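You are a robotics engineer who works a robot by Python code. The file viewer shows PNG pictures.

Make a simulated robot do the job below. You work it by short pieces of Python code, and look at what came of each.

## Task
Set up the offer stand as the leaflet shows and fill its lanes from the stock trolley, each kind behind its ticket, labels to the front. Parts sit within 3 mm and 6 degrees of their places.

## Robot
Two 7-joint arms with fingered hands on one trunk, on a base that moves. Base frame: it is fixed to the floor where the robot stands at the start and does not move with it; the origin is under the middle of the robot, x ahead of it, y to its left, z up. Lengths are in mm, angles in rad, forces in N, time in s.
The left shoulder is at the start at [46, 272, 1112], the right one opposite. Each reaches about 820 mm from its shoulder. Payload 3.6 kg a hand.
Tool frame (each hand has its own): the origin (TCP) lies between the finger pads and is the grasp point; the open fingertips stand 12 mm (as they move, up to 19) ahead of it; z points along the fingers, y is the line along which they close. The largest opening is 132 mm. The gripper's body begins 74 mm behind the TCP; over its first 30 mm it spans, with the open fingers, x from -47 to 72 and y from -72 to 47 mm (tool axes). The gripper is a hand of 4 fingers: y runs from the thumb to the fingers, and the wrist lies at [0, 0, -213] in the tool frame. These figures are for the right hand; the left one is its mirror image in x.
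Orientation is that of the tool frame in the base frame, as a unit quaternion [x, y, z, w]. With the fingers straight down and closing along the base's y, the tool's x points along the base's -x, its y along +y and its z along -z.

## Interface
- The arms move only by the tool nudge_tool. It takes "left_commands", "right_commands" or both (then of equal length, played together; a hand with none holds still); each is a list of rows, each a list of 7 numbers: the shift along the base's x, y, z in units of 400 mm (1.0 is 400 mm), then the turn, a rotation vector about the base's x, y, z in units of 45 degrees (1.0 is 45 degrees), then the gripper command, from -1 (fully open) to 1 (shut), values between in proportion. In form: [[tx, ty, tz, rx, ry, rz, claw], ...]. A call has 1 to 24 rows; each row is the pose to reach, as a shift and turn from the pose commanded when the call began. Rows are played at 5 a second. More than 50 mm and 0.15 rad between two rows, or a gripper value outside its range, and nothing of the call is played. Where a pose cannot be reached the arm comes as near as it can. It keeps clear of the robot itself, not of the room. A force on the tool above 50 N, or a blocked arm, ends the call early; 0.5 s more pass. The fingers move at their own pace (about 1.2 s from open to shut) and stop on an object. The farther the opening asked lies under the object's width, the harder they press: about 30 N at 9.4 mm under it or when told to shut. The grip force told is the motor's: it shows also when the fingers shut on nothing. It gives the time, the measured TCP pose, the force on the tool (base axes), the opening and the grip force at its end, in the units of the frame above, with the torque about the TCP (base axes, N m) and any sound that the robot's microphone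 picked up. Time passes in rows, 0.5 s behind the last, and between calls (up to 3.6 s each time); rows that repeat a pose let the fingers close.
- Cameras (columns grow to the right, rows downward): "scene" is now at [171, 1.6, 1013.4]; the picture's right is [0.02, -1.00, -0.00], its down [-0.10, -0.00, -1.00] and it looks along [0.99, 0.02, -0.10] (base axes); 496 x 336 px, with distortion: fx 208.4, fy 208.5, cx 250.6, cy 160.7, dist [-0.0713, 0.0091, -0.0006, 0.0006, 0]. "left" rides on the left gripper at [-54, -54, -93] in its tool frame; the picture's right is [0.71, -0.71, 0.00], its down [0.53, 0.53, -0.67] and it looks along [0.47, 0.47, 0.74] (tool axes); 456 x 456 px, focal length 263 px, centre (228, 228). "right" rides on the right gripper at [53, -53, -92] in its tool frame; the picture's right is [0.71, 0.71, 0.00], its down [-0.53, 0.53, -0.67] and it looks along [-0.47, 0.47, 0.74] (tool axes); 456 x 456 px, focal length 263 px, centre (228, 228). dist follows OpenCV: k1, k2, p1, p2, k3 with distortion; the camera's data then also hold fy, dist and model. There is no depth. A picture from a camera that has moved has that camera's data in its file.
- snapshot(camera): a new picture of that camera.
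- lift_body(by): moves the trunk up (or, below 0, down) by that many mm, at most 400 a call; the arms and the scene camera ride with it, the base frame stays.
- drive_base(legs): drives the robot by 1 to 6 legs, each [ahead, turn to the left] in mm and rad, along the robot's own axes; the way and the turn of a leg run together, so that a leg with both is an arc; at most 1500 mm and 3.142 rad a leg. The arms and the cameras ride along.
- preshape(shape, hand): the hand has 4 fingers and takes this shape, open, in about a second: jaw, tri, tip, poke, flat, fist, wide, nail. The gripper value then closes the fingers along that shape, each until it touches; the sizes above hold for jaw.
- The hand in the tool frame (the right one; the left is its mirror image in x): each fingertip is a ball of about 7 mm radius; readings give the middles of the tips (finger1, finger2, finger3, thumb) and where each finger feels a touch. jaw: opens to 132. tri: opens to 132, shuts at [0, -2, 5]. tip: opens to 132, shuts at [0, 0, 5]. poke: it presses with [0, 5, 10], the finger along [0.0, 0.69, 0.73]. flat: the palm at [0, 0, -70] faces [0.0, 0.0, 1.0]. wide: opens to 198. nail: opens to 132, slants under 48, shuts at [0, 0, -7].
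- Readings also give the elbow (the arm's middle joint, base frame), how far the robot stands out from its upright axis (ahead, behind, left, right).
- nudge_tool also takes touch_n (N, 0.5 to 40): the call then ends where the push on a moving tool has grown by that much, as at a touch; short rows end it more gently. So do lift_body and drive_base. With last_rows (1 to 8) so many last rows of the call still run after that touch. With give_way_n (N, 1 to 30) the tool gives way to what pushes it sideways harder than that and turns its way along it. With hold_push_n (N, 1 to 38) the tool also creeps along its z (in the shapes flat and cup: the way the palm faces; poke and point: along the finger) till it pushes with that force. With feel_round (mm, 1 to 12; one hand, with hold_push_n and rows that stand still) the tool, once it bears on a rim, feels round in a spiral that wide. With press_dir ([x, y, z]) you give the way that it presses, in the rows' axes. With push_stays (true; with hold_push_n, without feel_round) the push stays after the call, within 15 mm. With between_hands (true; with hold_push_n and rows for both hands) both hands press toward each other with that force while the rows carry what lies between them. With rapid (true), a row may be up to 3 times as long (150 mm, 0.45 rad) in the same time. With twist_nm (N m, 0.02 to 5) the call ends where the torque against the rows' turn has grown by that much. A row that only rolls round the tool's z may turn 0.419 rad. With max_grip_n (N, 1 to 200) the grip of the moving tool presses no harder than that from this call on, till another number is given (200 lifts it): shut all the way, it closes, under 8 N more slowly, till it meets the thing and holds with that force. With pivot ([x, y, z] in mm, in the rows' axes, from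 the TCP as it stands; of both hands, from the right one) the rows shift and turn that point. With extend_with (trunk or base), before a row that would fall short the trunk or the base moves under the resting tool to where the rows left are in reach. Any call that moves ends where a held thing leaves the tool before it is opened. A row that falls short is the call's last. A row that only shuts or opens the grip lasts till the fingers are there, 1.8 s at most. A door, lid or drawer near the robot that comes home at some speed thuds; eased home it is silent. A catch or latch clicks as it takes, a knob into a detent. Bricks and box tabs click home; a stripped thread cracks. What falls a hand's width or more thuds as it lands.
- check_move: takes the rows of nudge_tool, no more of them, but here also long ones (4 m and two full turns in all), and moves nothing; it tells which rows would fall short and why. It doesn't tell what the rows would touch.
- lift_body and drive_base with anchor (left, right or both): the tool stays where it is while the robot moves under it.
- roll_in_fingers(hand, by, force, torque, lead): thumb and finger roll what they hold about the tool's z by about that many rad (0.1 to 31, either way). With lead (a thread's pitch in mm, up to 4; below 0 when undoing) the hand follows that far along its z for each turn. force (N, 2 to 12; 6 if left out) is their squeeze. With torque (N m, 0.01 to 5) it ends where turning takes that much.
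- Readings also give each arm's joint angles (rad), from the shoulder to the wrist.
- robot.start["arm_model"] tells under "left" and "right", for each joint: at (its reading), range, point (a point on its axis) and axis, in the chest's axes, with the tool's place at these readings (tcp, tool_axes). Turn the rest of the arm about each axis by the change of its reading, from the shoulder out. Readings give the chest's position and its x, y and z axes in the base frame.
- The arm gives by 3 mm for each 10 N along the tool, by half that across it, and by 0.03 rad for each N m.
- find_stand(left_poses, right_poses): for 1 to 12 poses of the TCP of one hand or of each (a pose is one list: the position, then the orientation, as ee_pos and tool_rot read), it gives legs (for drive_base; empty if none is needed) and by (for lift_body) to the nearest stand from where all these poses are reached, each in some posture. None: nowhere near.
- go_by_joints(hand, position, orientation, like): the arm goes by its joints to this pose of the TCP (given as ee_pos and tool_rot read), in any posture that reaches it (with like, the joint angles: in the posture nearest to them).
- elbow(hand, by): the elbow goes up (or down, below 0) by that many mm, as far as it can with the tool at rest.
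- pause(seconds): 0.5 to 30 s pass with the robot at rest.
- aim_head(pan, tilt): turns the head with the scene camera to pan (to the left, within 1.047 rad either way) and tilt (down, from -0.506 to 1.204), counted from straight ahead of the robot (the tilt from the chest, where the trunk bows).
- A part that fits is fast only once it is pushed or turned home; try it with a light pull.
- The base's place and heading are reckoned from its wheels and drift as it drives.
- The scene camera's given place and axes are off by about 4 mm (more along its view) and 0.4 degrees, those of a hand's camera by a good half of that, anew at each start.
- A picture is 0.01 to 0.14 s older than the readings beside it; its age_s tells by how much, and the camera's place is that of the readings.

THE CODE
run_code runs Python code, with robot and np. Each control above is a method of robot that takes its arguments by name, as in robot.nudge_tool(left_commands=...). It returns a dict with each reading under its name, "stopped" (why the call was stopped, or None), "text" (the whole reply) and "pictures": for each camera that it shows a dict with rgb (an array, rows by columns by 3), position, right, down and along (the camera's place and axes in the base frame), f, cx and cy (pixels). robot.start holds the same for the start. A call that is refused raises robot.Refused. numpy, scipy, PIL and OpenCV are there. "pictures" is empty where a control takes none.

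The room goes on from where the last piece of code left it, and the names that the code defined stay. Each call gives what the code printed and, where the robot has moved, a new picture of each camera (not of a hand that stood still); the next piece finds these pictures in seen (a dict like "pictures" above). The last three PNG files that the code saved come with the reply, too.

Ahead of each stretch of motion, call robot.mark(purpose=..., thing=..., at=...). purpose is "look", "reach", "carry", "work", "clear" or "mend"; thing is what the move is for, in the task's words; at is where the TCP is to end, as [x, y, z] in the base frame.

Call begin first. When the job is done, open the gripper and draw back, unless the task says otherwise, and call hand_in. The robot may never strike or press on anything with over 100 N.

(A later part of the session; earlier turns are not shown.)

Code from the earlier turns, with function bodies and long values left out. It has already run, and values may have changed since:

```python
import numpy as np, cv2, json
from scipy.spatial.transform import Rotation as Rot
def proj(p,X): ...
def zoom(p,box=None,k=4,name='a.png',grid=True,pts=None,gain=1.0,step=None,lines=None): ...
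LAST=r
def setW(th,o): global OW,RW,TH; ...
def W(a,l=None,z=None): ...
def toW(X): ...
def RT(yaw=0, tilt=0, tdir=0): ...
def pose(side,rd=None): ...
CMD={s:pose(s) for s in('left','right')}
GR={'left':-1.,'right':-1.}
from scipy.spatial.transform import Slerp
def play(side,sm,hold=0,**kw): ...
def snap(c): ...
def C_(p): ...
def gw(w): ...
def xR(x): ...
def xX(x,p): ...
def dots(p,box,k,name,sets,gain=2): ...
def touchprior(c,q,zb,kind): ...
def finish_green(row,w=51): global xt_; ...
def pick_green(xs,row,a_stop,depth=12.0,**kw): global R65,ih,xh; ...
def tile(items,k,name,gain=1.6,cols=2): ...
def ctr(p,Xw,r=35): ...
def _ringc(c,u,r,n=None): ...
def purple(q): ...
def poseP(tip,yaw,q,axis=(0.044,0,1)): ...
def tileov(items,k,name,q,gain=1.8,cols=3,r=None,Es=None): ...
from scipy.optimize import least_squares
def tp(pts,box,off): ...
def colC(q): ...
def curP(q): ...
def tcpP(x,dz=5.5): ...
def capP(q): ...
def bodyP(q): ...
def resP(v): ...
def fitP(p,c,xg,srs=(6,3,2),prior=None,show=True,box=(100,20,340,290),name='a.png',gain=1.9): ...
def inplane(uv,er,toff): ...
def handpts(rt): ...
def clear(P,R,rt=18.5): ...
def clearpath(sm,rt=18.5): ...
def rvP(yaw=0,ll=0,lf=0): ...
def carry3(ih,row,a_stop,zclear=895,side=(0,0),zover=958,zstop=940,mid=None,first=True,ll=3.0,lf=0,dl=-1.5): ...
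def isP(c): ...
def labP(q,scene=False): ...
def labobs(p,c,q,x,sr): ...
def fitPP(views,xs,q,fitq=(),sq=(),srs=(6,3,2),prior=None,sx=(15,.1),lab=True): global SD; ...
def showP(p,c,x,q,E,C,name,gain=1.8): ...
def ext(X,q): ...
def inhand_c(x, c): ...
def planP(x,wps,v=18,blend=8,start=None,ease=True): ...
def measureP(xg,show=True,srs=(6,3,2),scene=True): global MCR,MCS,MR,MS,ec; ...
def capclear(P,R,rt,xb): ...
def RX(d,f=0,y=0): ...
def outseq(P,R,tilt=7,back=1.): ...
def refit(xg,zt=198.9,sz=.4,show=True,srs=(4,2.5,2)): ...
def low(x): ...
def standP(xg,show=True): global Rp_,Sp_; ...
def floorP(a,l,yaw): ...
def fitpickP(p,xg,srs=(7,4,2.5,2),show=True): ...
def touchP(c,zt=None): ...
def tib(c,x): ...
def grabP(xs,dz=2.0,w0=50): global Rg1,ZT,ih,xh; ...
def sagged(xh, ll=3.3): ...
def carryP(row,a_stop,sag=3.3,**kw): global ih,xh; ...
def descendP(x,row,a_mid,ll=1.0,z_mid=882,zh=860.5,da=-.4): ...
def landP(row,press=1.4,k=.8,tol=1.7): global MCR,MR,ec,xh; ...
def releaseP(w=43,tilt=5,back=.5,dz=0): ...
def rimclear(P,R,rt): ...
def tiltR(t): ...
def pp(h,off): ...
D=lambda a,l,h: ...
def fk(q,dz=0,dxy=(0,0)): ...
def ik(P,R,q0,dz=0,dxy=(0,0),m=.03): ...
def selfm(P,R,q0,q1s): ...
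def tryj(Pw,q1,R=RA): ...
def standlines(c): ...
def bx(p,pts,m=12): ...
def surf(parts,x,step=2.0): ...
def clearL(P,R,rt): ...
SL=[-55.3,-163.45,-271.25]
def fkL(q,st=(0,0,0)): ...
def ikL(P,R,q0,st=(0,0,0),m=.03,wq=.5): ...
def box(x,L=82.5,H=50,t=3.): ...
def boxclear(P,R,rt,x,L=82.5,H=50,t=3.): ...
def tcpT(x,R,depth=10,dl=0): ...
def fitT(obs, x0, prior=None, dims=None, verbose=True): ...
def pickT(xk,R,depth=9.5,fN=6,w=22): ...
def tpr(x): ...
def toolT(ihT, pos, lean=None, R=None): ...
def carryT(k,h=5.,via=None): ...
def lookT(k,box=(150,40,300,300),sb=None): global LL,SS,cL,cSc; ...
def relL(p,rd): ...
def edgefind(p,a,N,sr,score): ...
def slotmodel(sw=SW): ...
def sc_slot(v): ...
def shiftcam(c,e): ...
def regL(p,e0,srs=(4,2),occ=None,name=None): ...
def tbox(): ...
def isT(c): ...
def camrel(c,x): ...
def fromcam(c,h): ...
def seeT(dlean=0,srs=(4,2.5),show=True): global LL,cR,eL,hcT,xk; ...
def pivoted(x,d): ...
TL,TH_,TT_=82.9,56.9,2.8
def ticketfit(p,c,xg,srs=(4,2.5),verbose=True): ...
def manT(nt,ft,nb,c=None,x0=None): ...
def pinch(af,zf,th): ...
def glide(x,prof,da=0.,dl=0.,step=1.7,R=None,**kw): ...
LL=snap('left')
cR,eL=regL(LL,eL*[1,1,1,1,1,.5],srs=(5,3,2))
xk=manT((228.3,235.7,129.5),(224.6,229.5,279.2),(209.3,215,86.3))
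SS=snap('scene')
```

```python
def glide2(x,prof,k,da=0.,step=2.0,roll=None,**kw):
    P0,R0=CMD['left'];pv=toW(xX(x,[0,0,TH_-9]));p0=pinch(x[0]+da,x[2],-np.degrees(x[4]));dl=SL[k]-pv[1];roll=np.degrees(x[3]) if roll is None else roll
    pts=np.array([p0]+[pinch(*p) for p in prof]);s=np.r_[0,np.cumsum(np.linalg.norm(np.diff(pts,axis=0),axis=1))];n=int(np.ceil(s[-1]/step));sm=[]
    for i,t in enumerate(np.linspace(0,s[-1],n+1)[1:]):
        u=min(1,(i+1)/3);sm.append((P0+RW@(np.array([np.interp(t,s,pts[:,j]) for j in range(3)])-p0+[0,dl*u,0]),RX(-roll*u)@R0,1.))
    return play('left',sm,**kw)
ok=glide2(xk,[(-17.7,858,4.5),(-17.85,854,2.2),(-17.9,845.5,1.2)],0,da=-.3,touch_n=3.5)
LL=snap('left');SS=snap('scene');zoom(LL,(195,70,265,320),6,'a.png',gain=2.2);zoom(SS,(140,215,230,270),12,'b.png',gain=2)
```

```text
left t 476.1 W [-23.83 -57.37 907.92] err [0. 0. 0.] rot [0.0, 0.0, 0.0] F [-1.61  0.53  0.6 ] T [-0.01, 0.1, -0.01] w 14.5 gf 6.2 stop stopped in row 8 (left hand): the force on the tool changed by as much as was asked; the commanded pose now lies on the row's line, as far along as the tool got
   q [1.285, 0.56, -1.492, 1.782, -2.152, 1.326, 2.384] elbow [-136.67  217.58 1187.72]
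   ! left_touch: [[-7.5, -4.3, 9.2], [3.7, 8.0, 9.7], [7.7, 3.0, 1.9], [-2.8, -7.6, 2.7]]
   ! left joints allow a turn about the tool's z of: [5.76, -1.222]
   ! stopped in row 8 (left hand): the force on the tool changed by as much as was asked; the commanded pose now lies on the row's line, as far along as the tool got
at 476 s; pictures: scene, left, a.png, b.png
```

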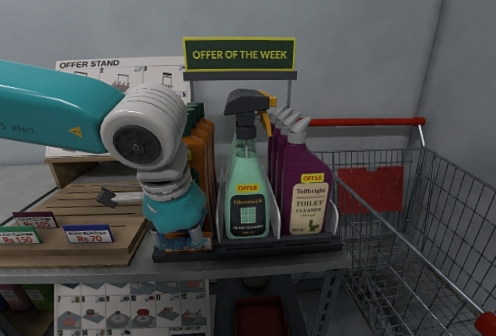

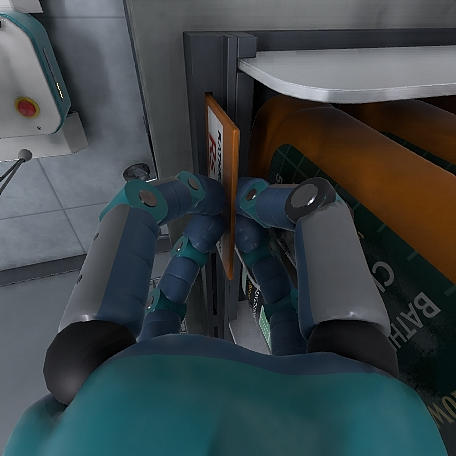

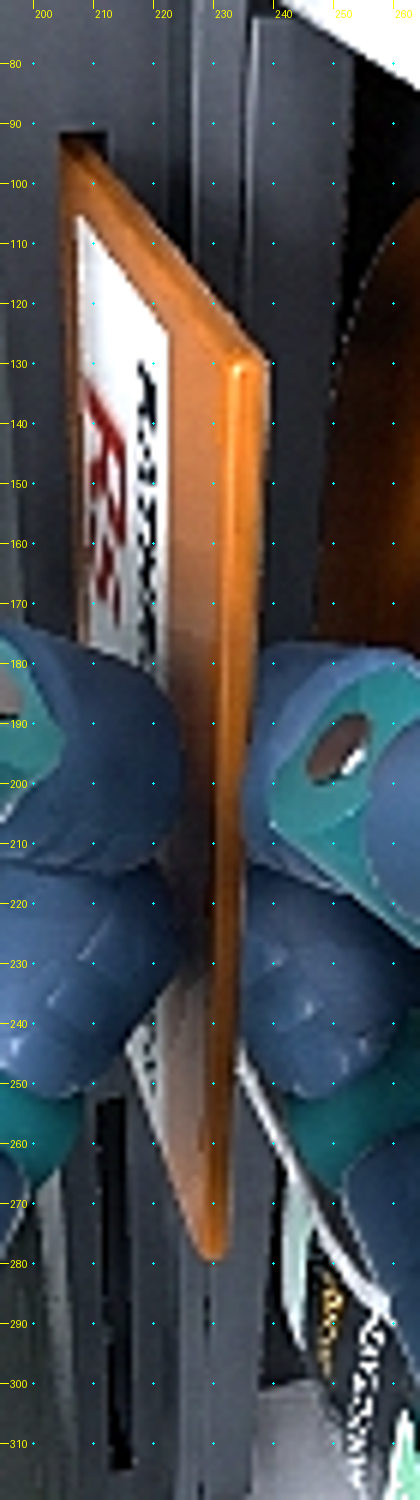

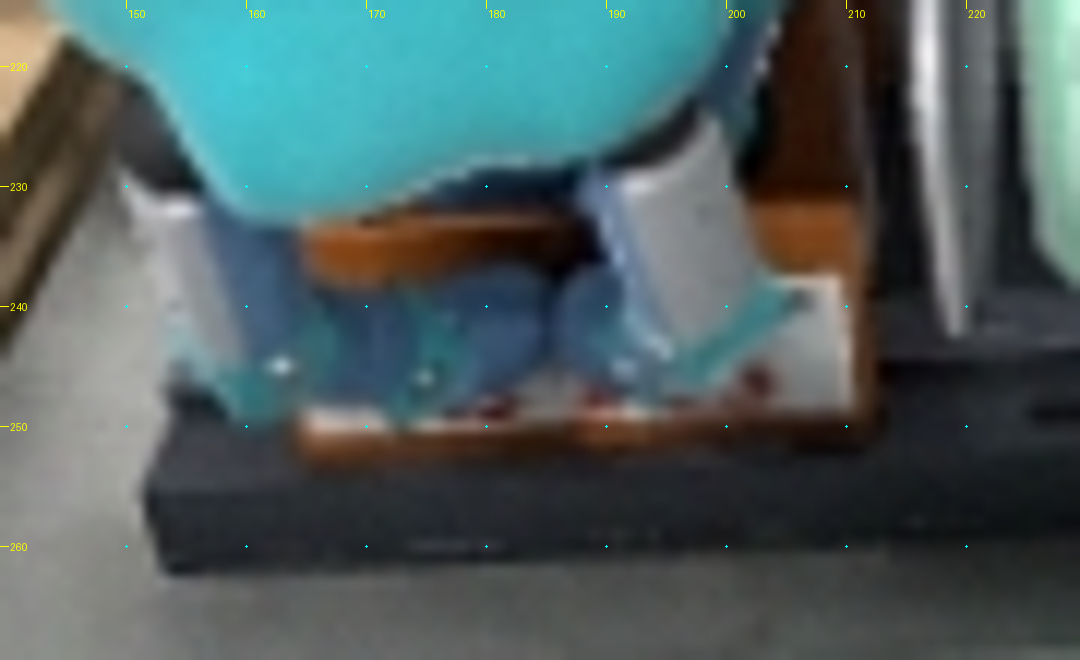

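```python
def endT(k,e0):
    global cR,eL
    cR,eL=regL(LL,e0,srs=(5,3,2))
pts=[((-17.9-1.8,SL[0]+43),(204.3,91.5)),((-17.9+1.8,SL[0]+43),(212.2,91.2)),((-17.9-1.8,SL[1]-43),(212.7,314.5)),((-17.9+1.8,SL[1]-43),(216.6,314))]
def regpts(p,pts,e0=np.zeros(6)):
    c0=C_(p);s=least_squares(lambda v:np.r_[((proj(shiftcam(c0,v),np.array([W(*a,865.5) for a,_ in pts]))-np.array([u for _,u in pts]))/.5).ravel(),v[:3]/3,v[3:]/[2.5,2.5,5]],e0);print('regpts',s.x.round(2),s.fun[:-6].round(1));return shiftcam(c0,s.x),s.x
cR,eL=regpts(LL,pts)
ob=[(cR,'p',(-1,1,1),(231,128.3),.6),(cR,'p',(1,1,1),(238.5,128.3),.6),(cR,'p',(-1,-1,1),(227.3,279.3),.6),(cR,'p',(1,-1,1),(232.3,279.3),.6),(cR,'l',((1,1,0),(1,1,1)),[(211,94.5),(222,108.5)],.6)]
xk=fitT(ob,np.r_[-17.9,-55.3,852,0,-.02,0],prior=lambda x:[(toW(xX(x,[0,0,13]))[0]+17.9)/.3,(toW(xX(x,[0,TL/2,13]))[1]+12.3+1.3)/.7])
P0,R0=CMD['left']
ok=play('left',[(P0+RW@[.3,0,-z],R0,1.) for z in(1.2,2.4,3.6,4.8)],touch_n=3.5);print(ok)
```

```text
regpts [ 3.95  0.9  -2.87  0.51 -0.25  3.14] [ 0.3  0.2 -0.4 -0.2  0.4  0.4 -0.2 -0.6]
ticket [-17.35 -55.55 852.56] rot(deg) [-0.83 -2.66 -0.1 ] [] sd [0.33 0.53 0.46] [0.34 0.35 0.24] res [-0.3  0.6  0.1 -0.5  0.1  0.8 -0.1 -0.9 -0.1  0.6  0.1 -0. ]
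left t 477.4 W [-24.28 -57.43 907.82] err [0. 0. 0.] rot [0.0, 0.0, 0.0] F [-2.5   1.36  1.9 ] T [0.02, 0.1, -0.01] w 14.7 gf 5.5 stop stopped in row 4 (left hand): the force on the tool changed by as much as was asked; the commanded pose now lies on the row's line, as far along as the tool got
   q [1.283, 0.56, -1.492, 1.784, -2.154, 1.326, 2.386] elbow [-136.67  217.58 1187.72]
   ! left_touch: [[-6.4, -3.9, 8.7], [4.0, 7.7, 10.4], [7.0, 3.2, 2.1], [-3.4, -7.2, 2.0]]
   ! left joints allow a turn about the tool's z of: [5.76, -1.222]
   ! stopped in row 4 (left hand): the force on the tool changed by as much as was asked; the commanded pose now lies on the row's line, as far along as the tool got
False
at 477 s; pictures: scene
```

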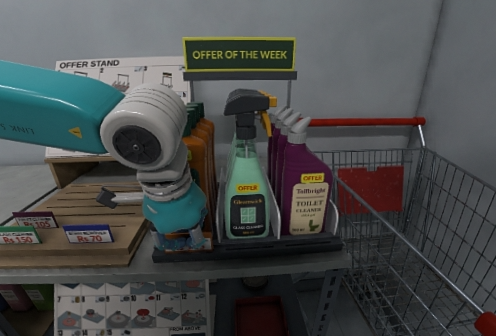

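```python
def releaseT(thing,w=18,up=26):
    P,R=CMD['left'];g=gw(w);d=lambda a,z:P+RW@np.array([a,0,z])
    sm=[(d(-.6,0),R,g)]*3+[(d(-.6,4),R,g),(d(-.8,14),R,g),(d(-3,up),R,g)];print([min(clearL(p+RW@eL[:3],r,w/2+7)) for p,r,_ in sm[2:]])
    robot.mark(purpose="clear",thing=thing,at=sm[-1][0].tolist());return play('left',sm)
releaseT('orange ticket')
LL=snap('left');SS=snap('scene');zoom(LL,(170,60,260,320),6,'a.png',gain=2.2);zoom(SS,(140,210,230,270),12,'b.png',gain=2)
```

```text
[4.7, 4.7, 4.9, 7.0]
left t 479.2 W [-28.17 -56.15 932.82] err [-0.89  1.29 -1.  ] rot [0.001, -0.001, 0.002] F [-0.25 -0.13  0.2 ] T [0.02, 0.03, 0.03] w 17.3 gf 0.1 stop None
   q [1.314, 0.59, -1.459, 1.84, -2.115, 1.372, 2.396] elbow [-134.98  224.61 1200.62]
   ! left joints allow a turn about the tool's z of: [5.76, -1.222]
at 479 s; pictures: scene, left, a.png, b.png
```

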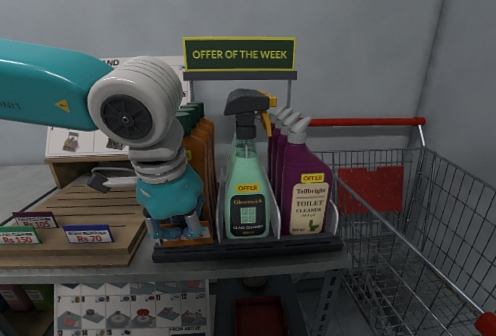

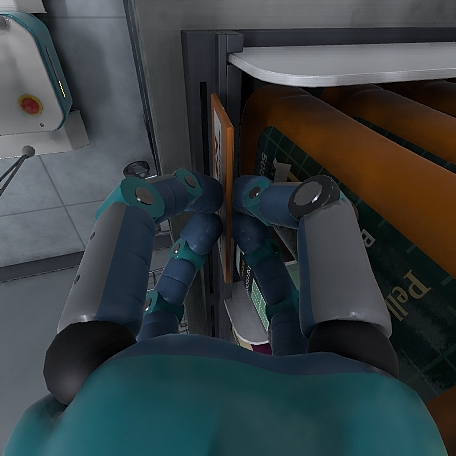

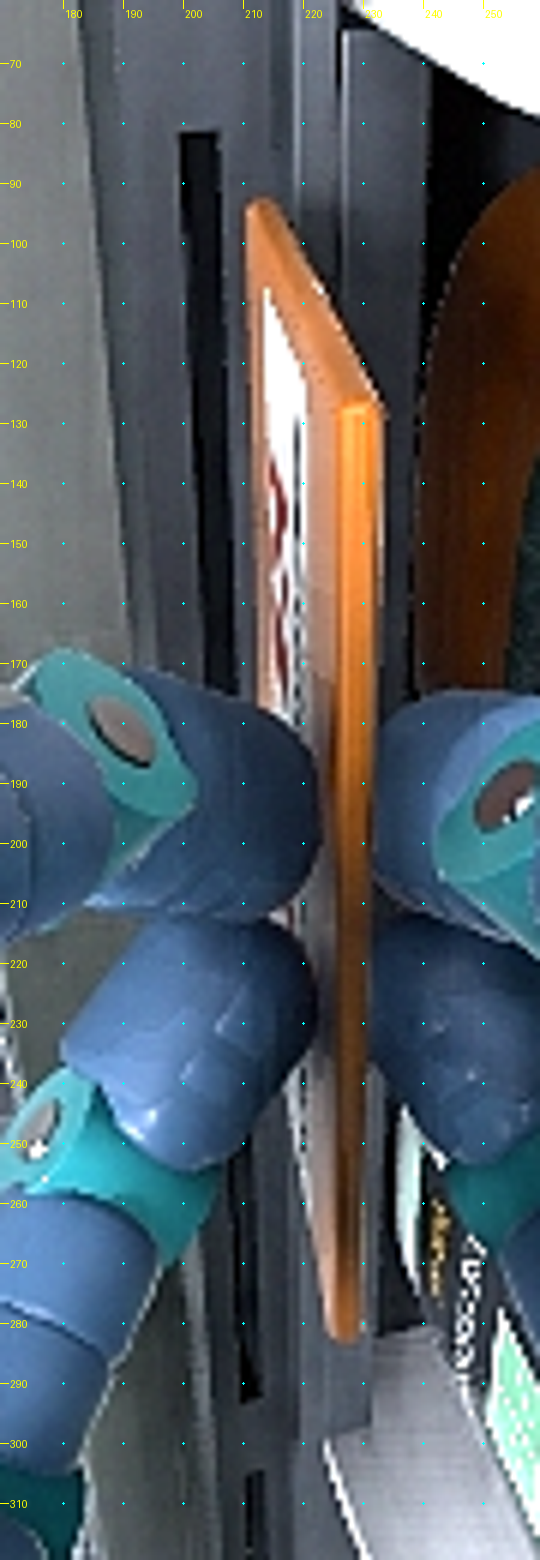

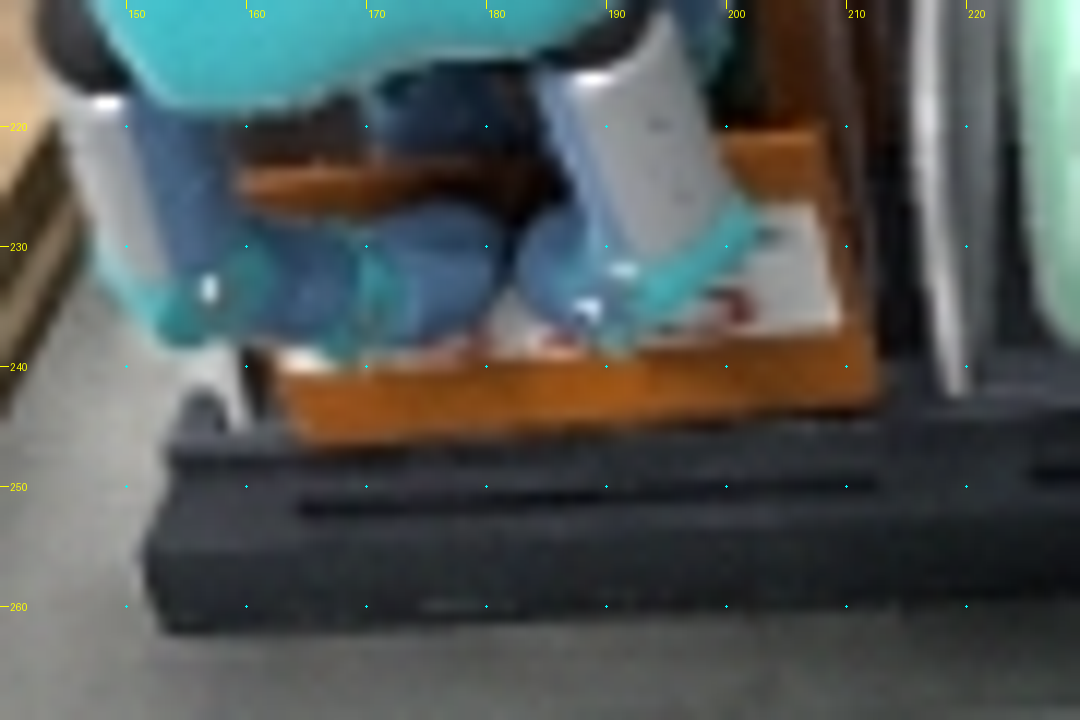

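```python
robot.mark(purpose="mend",thing="orange ticket (came out again with the hand)",at=W(-24,-57,907).tolist())
P,R=CMD['left'];play('left',[(P,R,1.)]*3,max_grip_n=6);print(LAST['left_fingertips'])
LL=snap('left');zoom(LL,(180,60,260,320),6,'a.png',gain=2.2)
```

```text
left t 480.4 W [-28.23 -56.33 932.72] err [-0.95  1.1  -1.1 ] rot [0.001, -0.001, 0.002] F [ 0.   0.  -0.5] T [-0.0, 0.03, 0.02] w 0.0 gf 6.0 stop None
   q [1.314, 0.59, -1.459, 1.84, -2.115, 1.37, 2.395] elbow [-135.7   220.84 1199.92]
   ! left joints allow a turn about the tool's z of: [5.76, -1.222]
[[-7.6, -0.2, 5.7], [0.5, 7.0, 5.4], [7.5, 0.1, 5.7], [0.3, -5.2, 6.5]]
at 480 s; pictures: scene, left, a.png
```

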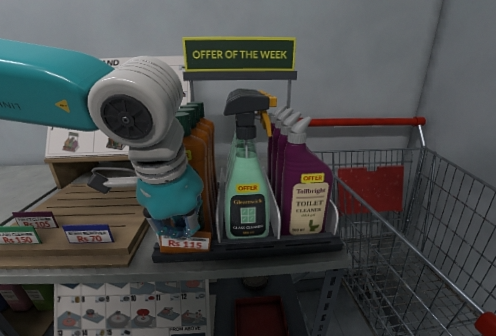

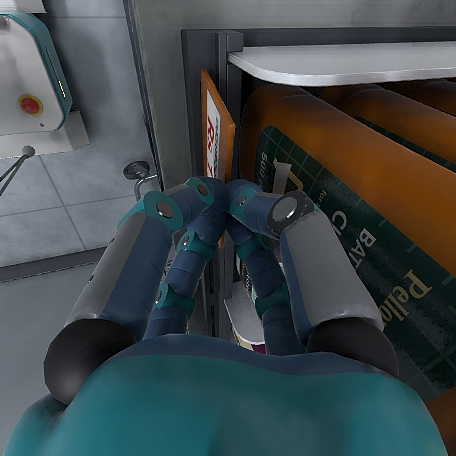

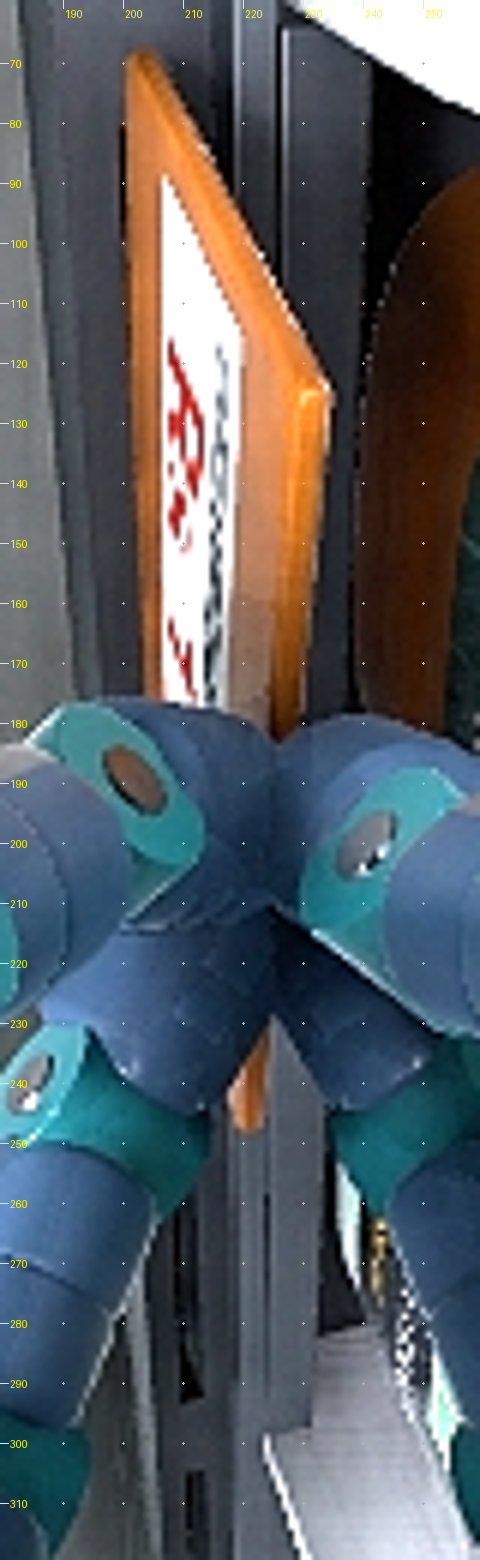

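```python
LL=snap('left');SS=snap('scene')
zoom(LL,None,2,'a.png',gain=1.6)
zoom(LL,(170,50,260,140),10,'b.png',gain=2.0)
cSc=C_(SS);u=proj(cSc,W(-17.9,SL[0],890)[None])[0].astype(int);print(u)
zoom(SS,(u[0]-45,u[1]-40,u[0]+45,u[1]+30),10,'c.png',gain=1.8)
print(LAST['text'])
print(toW(pose('left')[0]),toW(CMD['left'][0]),GR)
```

```text
[186 240]
clock: 480.4
left_ee_pos: [738.9, -367.0, 929.5]
left_tool_rot: [0.963, -0.22, 0.134, -0.083]
left_contact_force: [0.0, 0.0, -0.5]
left_mean force: [0.46, 0.02, -0.05]
left_ft_torque: [-0.01, 0.03, 0.02]
left_grip_width: 0.0
left_grasp_force: 6.0
left_shape: jaw
left_fingertips: [[-7.6, -0.2, 5.7], [0.5, 7.0, 5.4], [7.5, 0.1, 5.7], [0.3, -5.2, 6.5]]
left_joint angles: [1.314, 0.59, -1.459, 1.84, -2.115, 1.37, 2.395]
left_elbow: [549.7, -137.7, 1196.7]
right_ee_pos: [760.1, -798.1, 1126.4]
right_tool_rot: [0.147, 0.989, 0.003, 0.002]
right_contact_force: [0.7, -0.1, 0.2]
right_mean force: [0.07, 0.13, 0.0]
right_ft_torque: [0.01, 0.03, 0.03]
right_grip_width: 44.3
right_grasp_force: 0.1
right_shape: jaw
right_fingertips: [[28.5, 0.0, 5.3], [0.1, 27.9, 5.5], [-28.5, 0.6, 4.9], [-0.4, -27.6, 4.6]]
right_joint angles: [1.255, 1.581, -0.953, 2.255, 1.862, -1.607, 0.033]
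right_elbow: [659.2, -1066.5, 1323.1]
left joints allow a turn about the tool's z of: [5.76, -1.222]
trunk travel left (down, up): [-515.0, 161.0]
robot x, y, heading: [341.6, -583.1, 0.32]
stands out: [473.0, 261.0, 418.0, 632.0]
chest position: [341.6, -580.2, 1237.6]
chest axes: [[0.9507, 0.3099, -0.0087], [-0.3099, 0.9508, 0.0], [0.0083, 0.0027, 1.0]]
head pan, tilt: [-0.082, 0.38]
[-28.23 -56.33 932.72] [-27.28 -57.43 933.82] {'left': 1.0, 'right': 0.33333333333333337}
at 480 s; pictures: a.png, b.png, c.png
```

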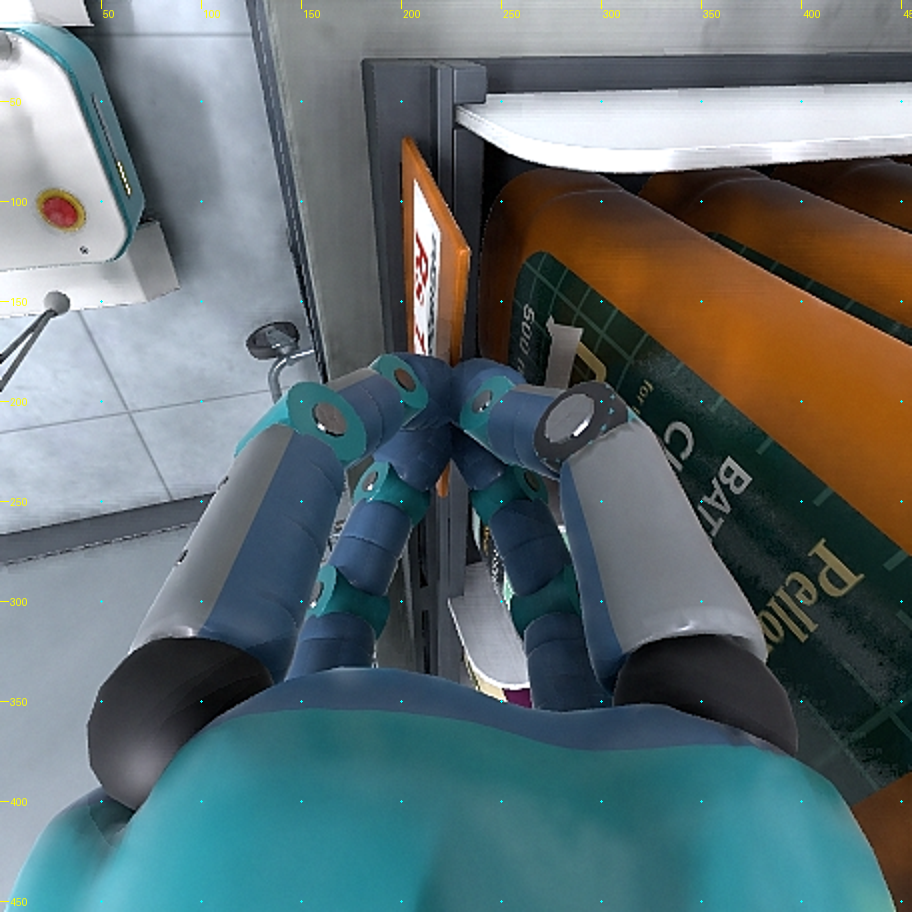

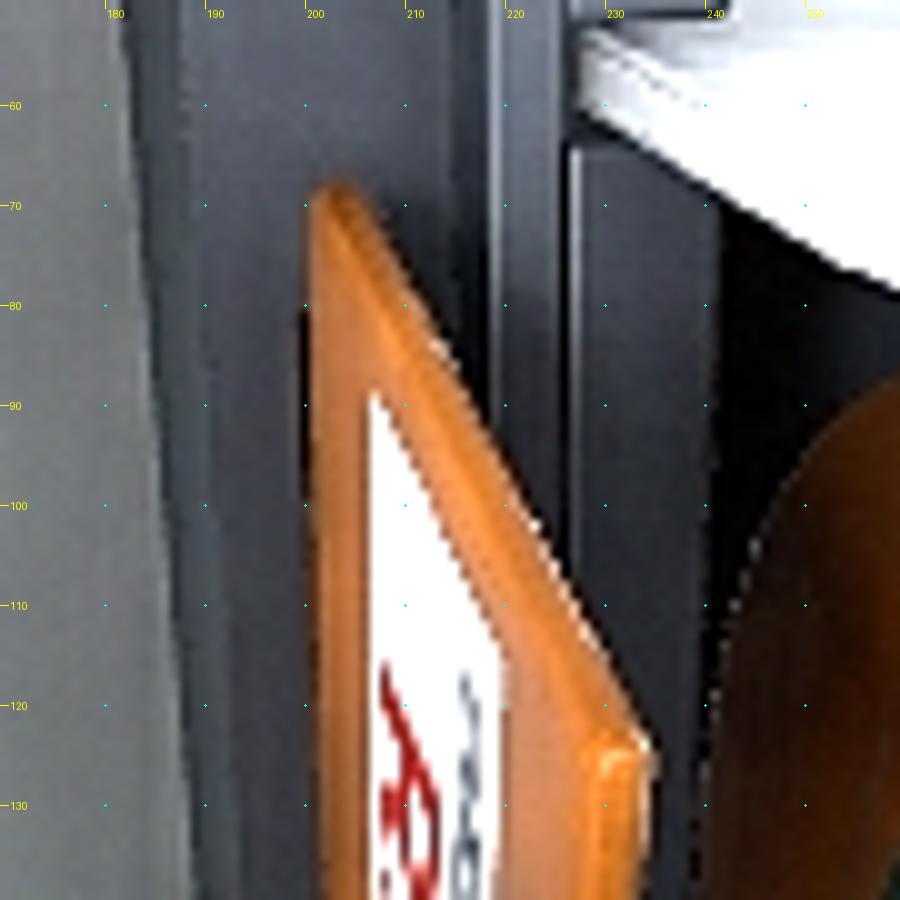

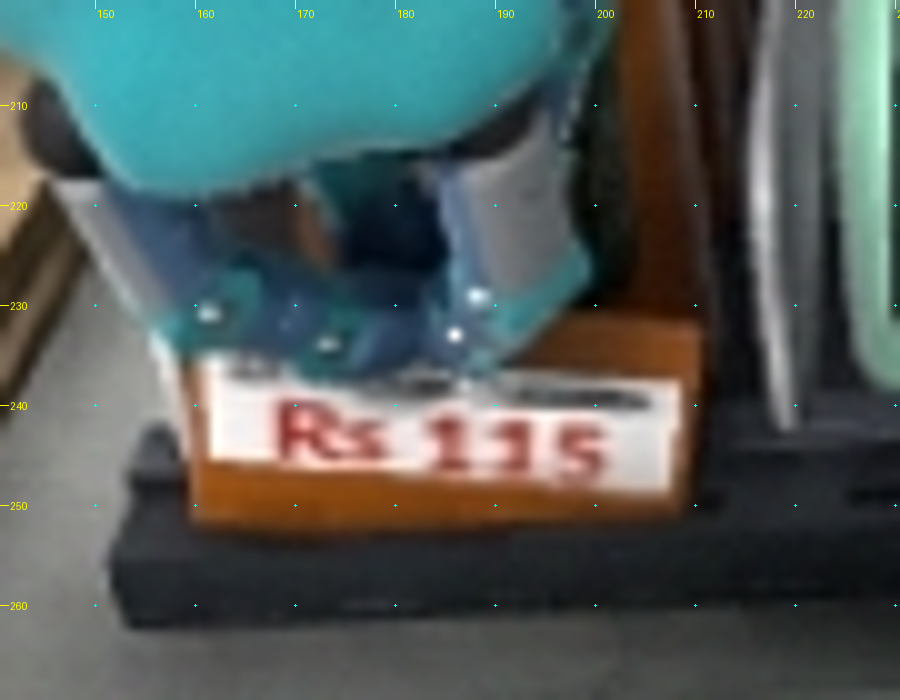

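```python
print(eL)
cR,e_=regpts(LL,[((-19.7,-12.3),(199.3,81.5)),((-16.1,-12.3),(206,81.3)),((-19.7,-206.45),(209.6,293)),((-16.1,-206.45),(213.2,292.5)),((-19.7,-228.25),(210.3,304.8)),((-16.1,-228.25),(213.5,304.3))],eL)
xk=np.array([-17.9,-50,861,np.radians(8),0,0.])
xk=manT((227.5,234.5,122.5),(218.5,223.5,247.5),(200.5,204.5,67.5))
B=tbox();print(np.array([toW(p) for p in xX(xk,B)]).round(1))
S_=np.array([W(-17.9+s*1.8,l+e*43,865.5) for l in SL for s in(-1,1) for e in(-1,1)])
dots(LL,(170,50,270,320),4,'a.png',[(proj(cR,xX(xk,B)),'cyan'),(proj(cR,S_),'yellow')],gain=1.8)
dots(SS,(141,200,241,270),10,'b.png',[(proj(cSc,xX(xk,B)),'cyan'),(proj(cSc,S_),'yellow')],gain=2.5)
zoom(LL,(195,225,245,320),10,'c.png',gain=2.5)
```

```text
[ 3.95  0.9  -2.87  0.51 -0.25  3.14]
regpts [ 3.58  1.39 -2.77  0.58 -0.28  3.58] [ 0.1  0.2 -0.2 -0.2  0.3  0.4 -0.1 -0.4  0.   0.3  0.1 -0.5]
ticket [-17.71 -46.9  858.85] rot(deg) [ 8.65 -2.98 -0.42] [] sd [0.29 0.28 0.49] [0.21 0.3  0.22] res [ 0.1  0.4 -0.1 -0.4  0.6  0.6 -0.6 -0.6 -1.1  0.1  1.1 -0.1]
[[-19.2 -87.9 852.5]
 [-22.2 -96.4 908.7]
 [-19.   -5.9 865. ]
 [-21.9 -14.4 921.2]
 [-16.5 -87.9 852.7]
 [-19.4 -96.4 908.9]
 [-16.2  -5.9 865.2]
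 [-19.1 -14.5 921.3]]
at 480 s; pictures: a.png, b.png, c.png
```

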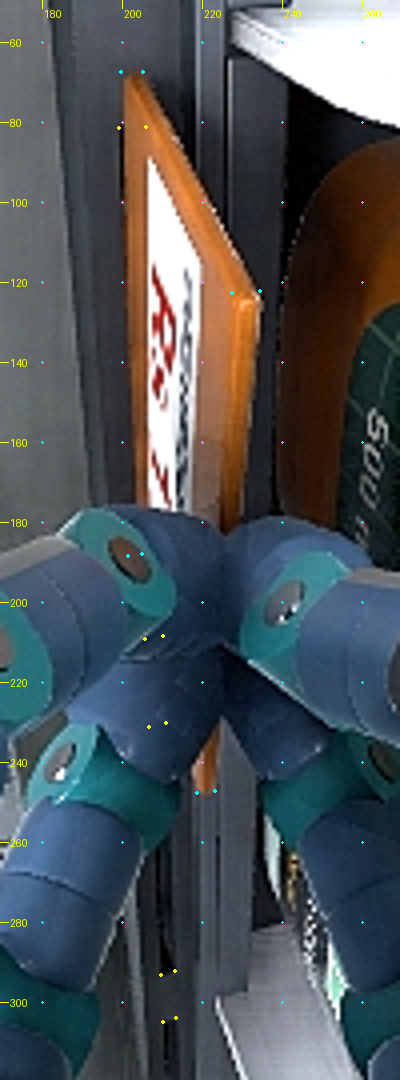

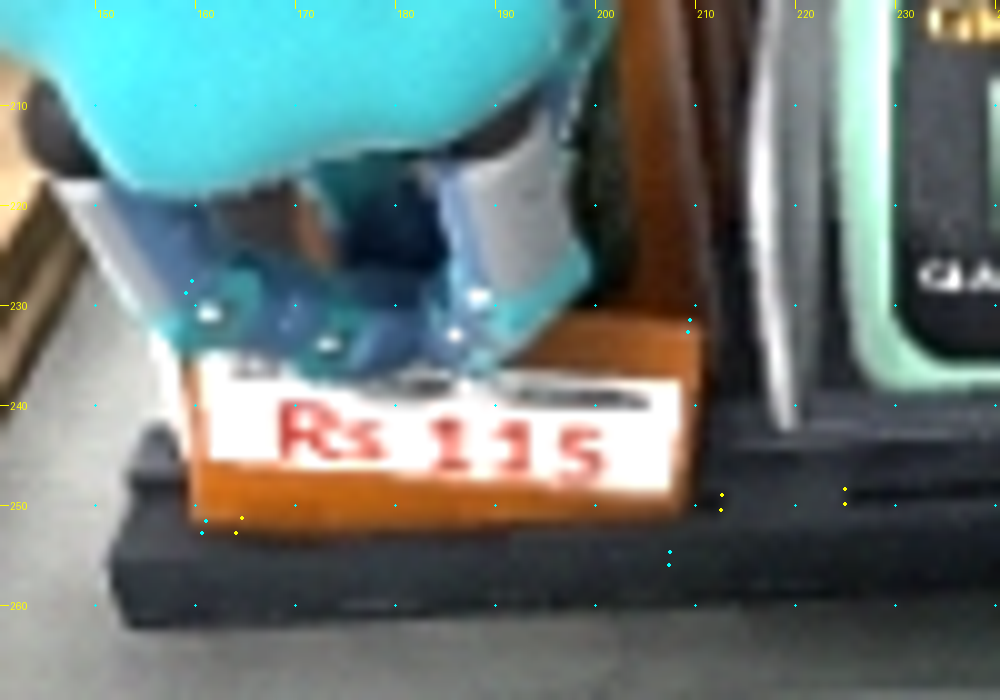

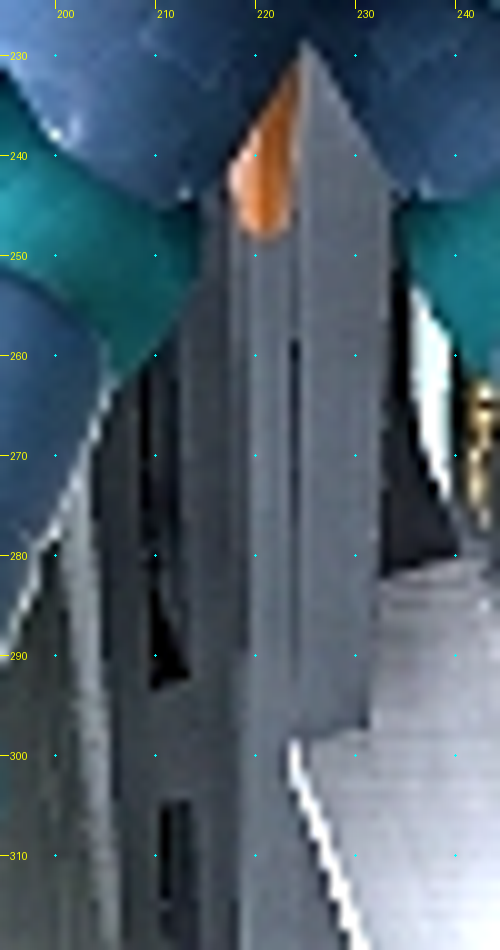

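```python
eL=e_;cL=C_(LL);xW=xk.copy()
xh=manT((227.5,234.5,122.5),(218.5,223.5,247.5),(200.5,204.5,67.5),c=cL)
def tcpT(x,R,depth=10,dl=0): return xX(x,[0,dl,TH_-depth])-4.8*R[:,2]
def boxclear(P,R,rt,x):
    S=handpts(rt);S[:,0]*=-1;S[18:27,3]=7;X=(P+S[:,:3]@R.T-W(x[:3]))@xR(x);lo=np.array([-TT_/2,-TL/2,0]);hi=np.array([TT_/2,TL/2,TH_])
    return round(float((np.linalg.norm(np.maximum(0,np.maximum(lo-X,X-hi)),axis=1)-S[:,3]).min()),1)
P0,R0=CMD['left'];Pm,Rm=pose('left')
print('tool axes in W',(RW.T@Rm).round(3),(RW.T@RT(225,18,0)).round(3))
for tl in(18,19,20):
  Rg=RX(8.6)@RT(225,tl,0);Pg=tcpT(xh,Rg,9.5);print(tl,toW(Pg),[clearL(Pg+RW@eL[:3]+[0,0,dz],Rg,18) for dz in(20,10,0)],[boxclear(Pg+[0,0,dz],Rg,18,xh) for dz in(20,15,10,5,0)])
print(clearL(Pm+RW@eL[:3],Rm,18),boxclear(Pm,Rm,7.3,xh),boxclear(Pm,Rm,12,xh),boxclear(Pm,Rm,18,xh))
```

```text
ticket [-21.58 -48.51 861.64] rot(deg) [ 8.61 -2.99 -0.63] [] sd [0.29 0.28 0.49] [0.21 0.3  0.22] res [ 0.1  0.4 -0.1 -0.4  0.6  0.6 -0.6 -0.6 -1.   0.1  1.1 -0.1]
tool axes in W [[ 0.68 -0.66  0.31]
 [-0.7  -0.72  0.  ]
 [ 0.22 -0.22 -0.95]] [[ 0.67 -0.67  0.31]
 [-0.71 -0.71 -0.  ]
 [ 0.22 -0.22 -0.95]]
18 [-25.56 -56.28 912.96] [(4.2, 11.3), (4.2, 11.7), (4.2, 11.7)] [5.7, 3.6, 3.3, 3.4, 3.2]
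19 [-25.64 -56.27 912.93] [(4.6, 12.9), (4.6, 13.3), (4.6, 13.3)] [5.6, 3.5, 3.3, 3.3, 3.1]
20 [-25.72 -56.27 912.91] [(4.9, 14.5), (4.9, 14.9), (4.9, 14.9)] [5.4, 3.4, 3.3, 3.3, 3.0]
(7.1, 14.0) 4.0 5.1 7.7
at 480 s; pictures: none, as the robot has not moved
```

```python
Rg=RX(8.6)@RT(225,18,0);Pg=tcpT(xh,Rg,9.5);err=Pm-P0;Pc=Pg-.6*err
robot.mark(purpose="mend",thing="orange ticket",at=Pg.tolist())
sl=Slerp([0,1],Rot.from_matrix([R0,Rg]));g=gw(22)
top=np.r_[Pc[:2],P0[2]]
sm=[(P0+(top-P0)*.5,sl(.25).as_matrix(),g),(top,sl(.5).as_matrix(),g),(top-[0,0,2],sl(.75).as_matrix(),g)]+[(np.r_[Pc[:2],z],Rg,g) for z in np.linspace(top[2]-2,Pc[2],5)[1:]]
ok=play('left',sm,touch_n=2.5)
print('want',toW(Pg))
LL=snap('left');zoom(LL,(150,40,300,320),4,'a.png',gain=1.8)
```

```text
left t 482.1 W [-23.93 -56.07 912.82] err [ 1.06  0.86 -0.8 ] rot [-0.001, 0.006, -0.004] F [-0.16  0.47 -0.6 ] T [-0.04, -0.02, 0.0] w 20.7 gf 0.1 stop None
   q [1.339, 0.482, -1.522, 1.721, -2.11, 1.454, 2.354] elbow [-127.42  188.92 1196.42]
   ! left joints allow a turn about the tool's z of: [5.585, -1.222]
want [-25.56 -56.28 912.96]
at 482 s; pictures: scene, left, a.png
```

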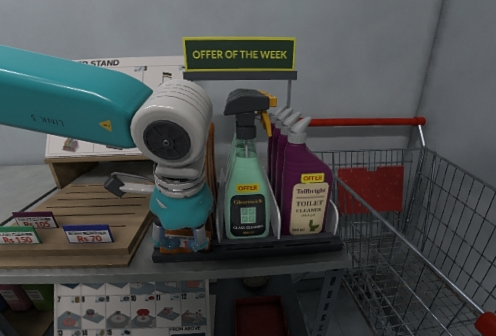

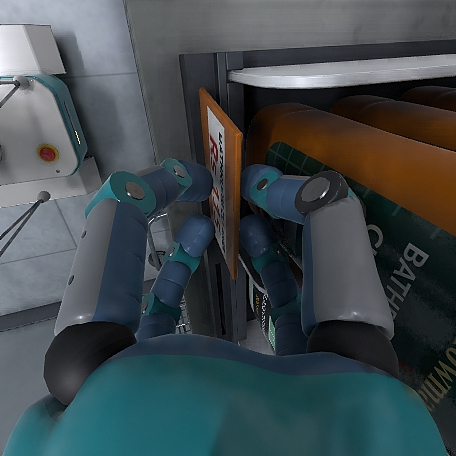

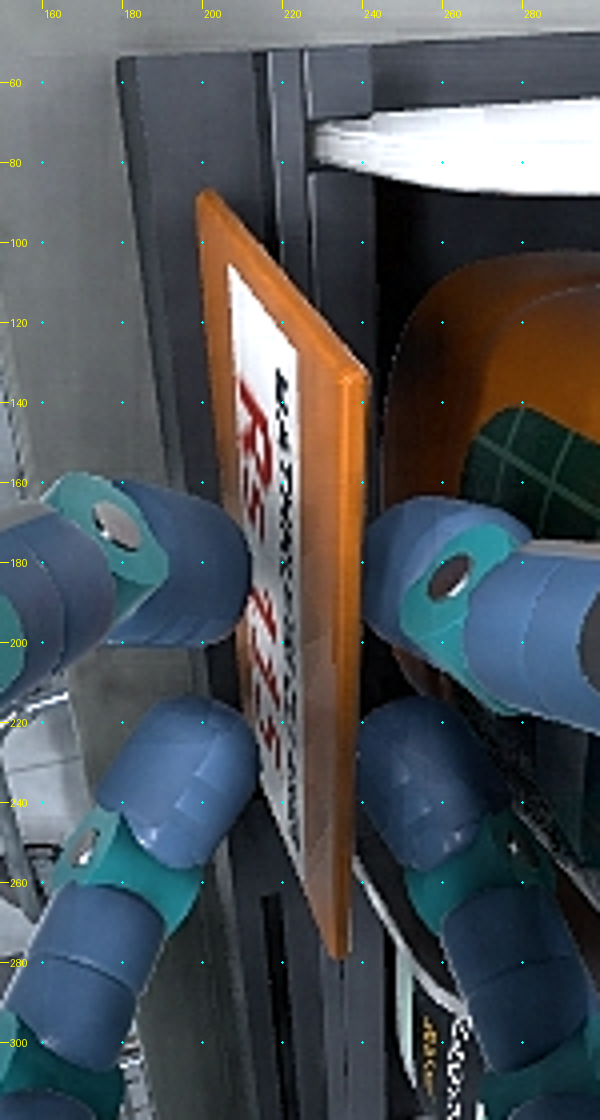

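```python
Pc,Rc=CMD['left']
ok=play('left',[(Pc,Rc,gw(12))]+[(Pc,Rc,1.)]*4,max_grip_n=6)
LL=snap('left');SS=snap('scene');zoom(LL,(170,70,270,170),9,'a.png',gain=2);zoom(LL,(190,230,260,340),9,'b.png',gain=2.5);zoom(SS,(141,200,241,270),10,'c.png',gain=2.2)
```

```text
left t 483.9 W [-23.77 -56.23 912.72] err [ 1.22  0.7  -0.9 ] rot [-0.001, 0.006, -0.004] F [-1.08  0.88  0.1 ] T [-0.01, 0.06, 0.01] w 12.6 gf 5.8 stop None
   q [1.339, 0.48, -1.522, 1.717, -2.108, 1.452, 2.353] elbow [-127.42  188.92 1196.42]
   ! left_touch: [[-8.0, -3.5, 8.5], [4.1, 8.0, 9.1], [7.0, 2.3, 2.6], [-2.7, -5.5, 3.6]]
   ! left joints allow a turn about the tool's z of: [5.585, -1.222]
at 484 s; pictures: scene, left, a.png, b.png, c.png
```

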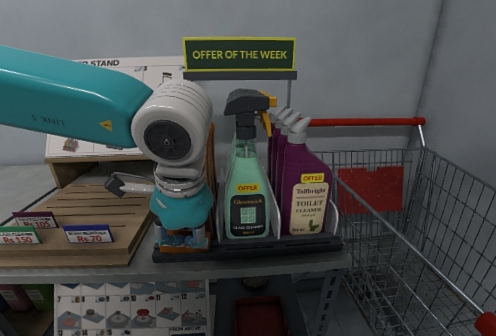

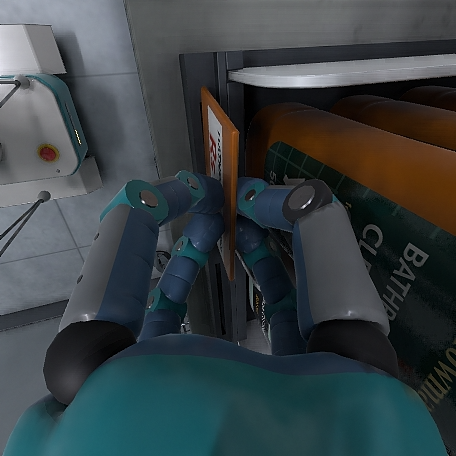

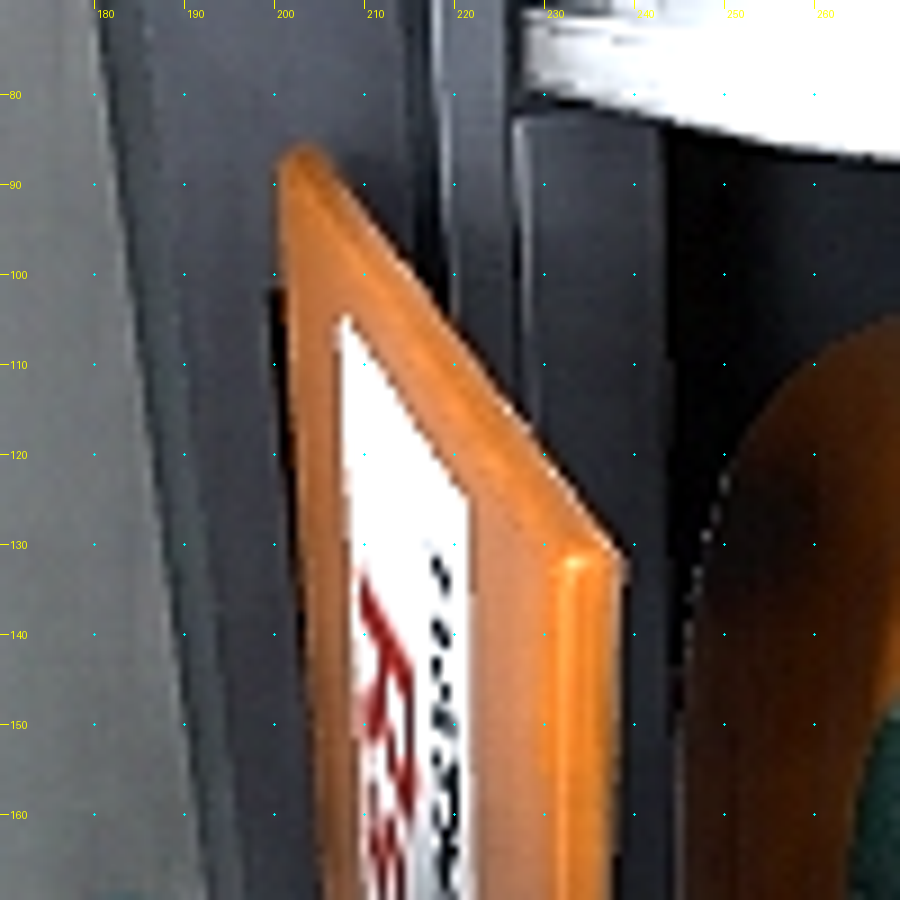

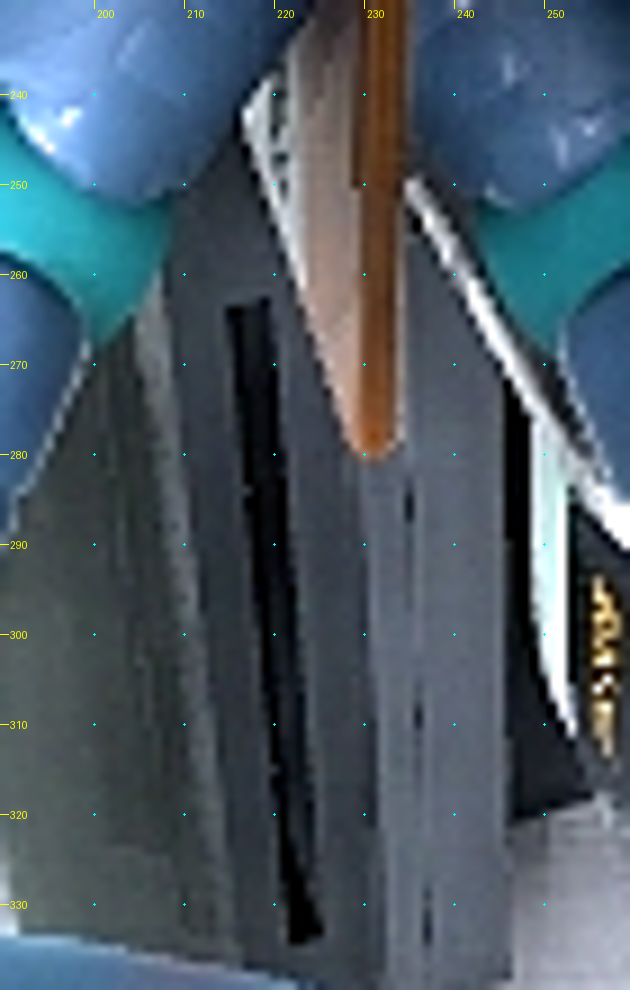

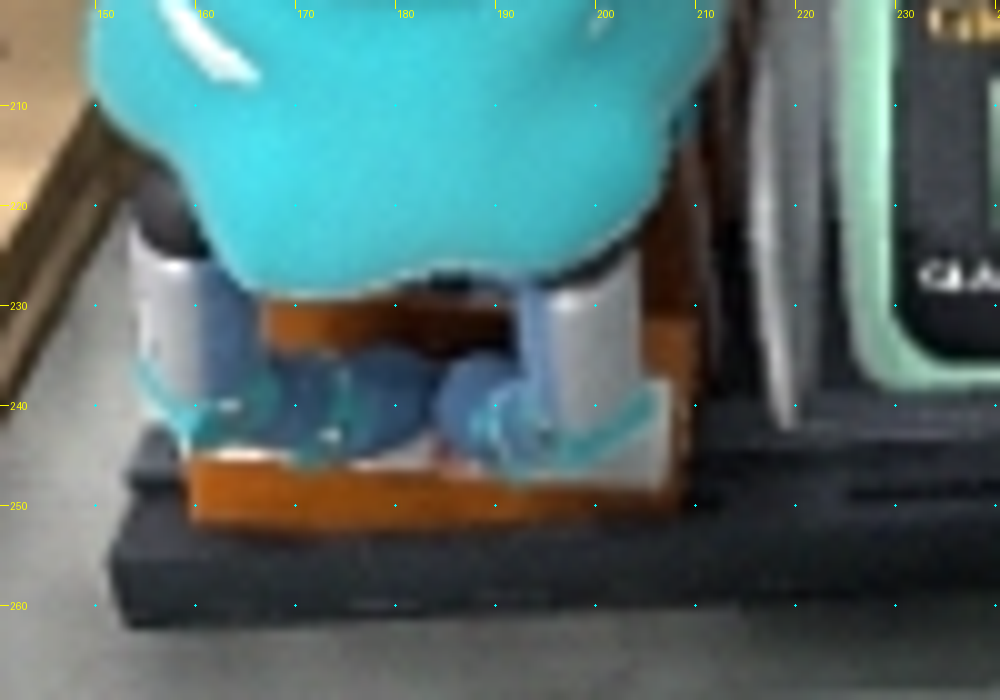

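```python
cR,e_=regpts(LL,[((-19.7,-12.3),(199.2,101.3)),((-19.7,-120.45),(214.7,263.5)),((-16.1,-120.45),(219.6,262.7)),((-19.7,-206.45),(222,334.5)),((-16.1,-206.45),(225.3,333.5))],eL)
xk=manT((230.5,238.7,131),(228.5,234,280.5),(200.3,205.3,85.5),x0=xW)
print(np.array([toW(p) for p in xX(xk,B)]).round(1))
```

```text
regpts [ 5.59 -0.46 -3.4   0.03 -0.47  1.02] [ 0.   0.3  0.3 -0.1 -0.1 -0.7 -0.5  0.3  0.4  0. ]
ticket [-17.47 -46.18 860.  ] rot(deg) [ 9.24 -2.85 -0.35] [] sd [0.26 0.23 0.4 ] [0.19 0.27 0.19] res [ 0.1  0.7 -0.1 -0.7  0.4  0.9 -0.5 -0.9 -0.5  0.3  0.6 -0.3]
[[-19.  -87.1 853.3]
 [-21.8 -96.2 909.4]
 [-18.8  -5.3 866.6]
 [-21.6 -14.4 922.7]
 [-16.2 -87.1 853.4]
 [-19.  -96.2 909.5]
 [-16.   -5.3 866.7]
 [-18.8 -14.4 922.8]]
at 484 s; pictures: none, as the robot has not moved
```

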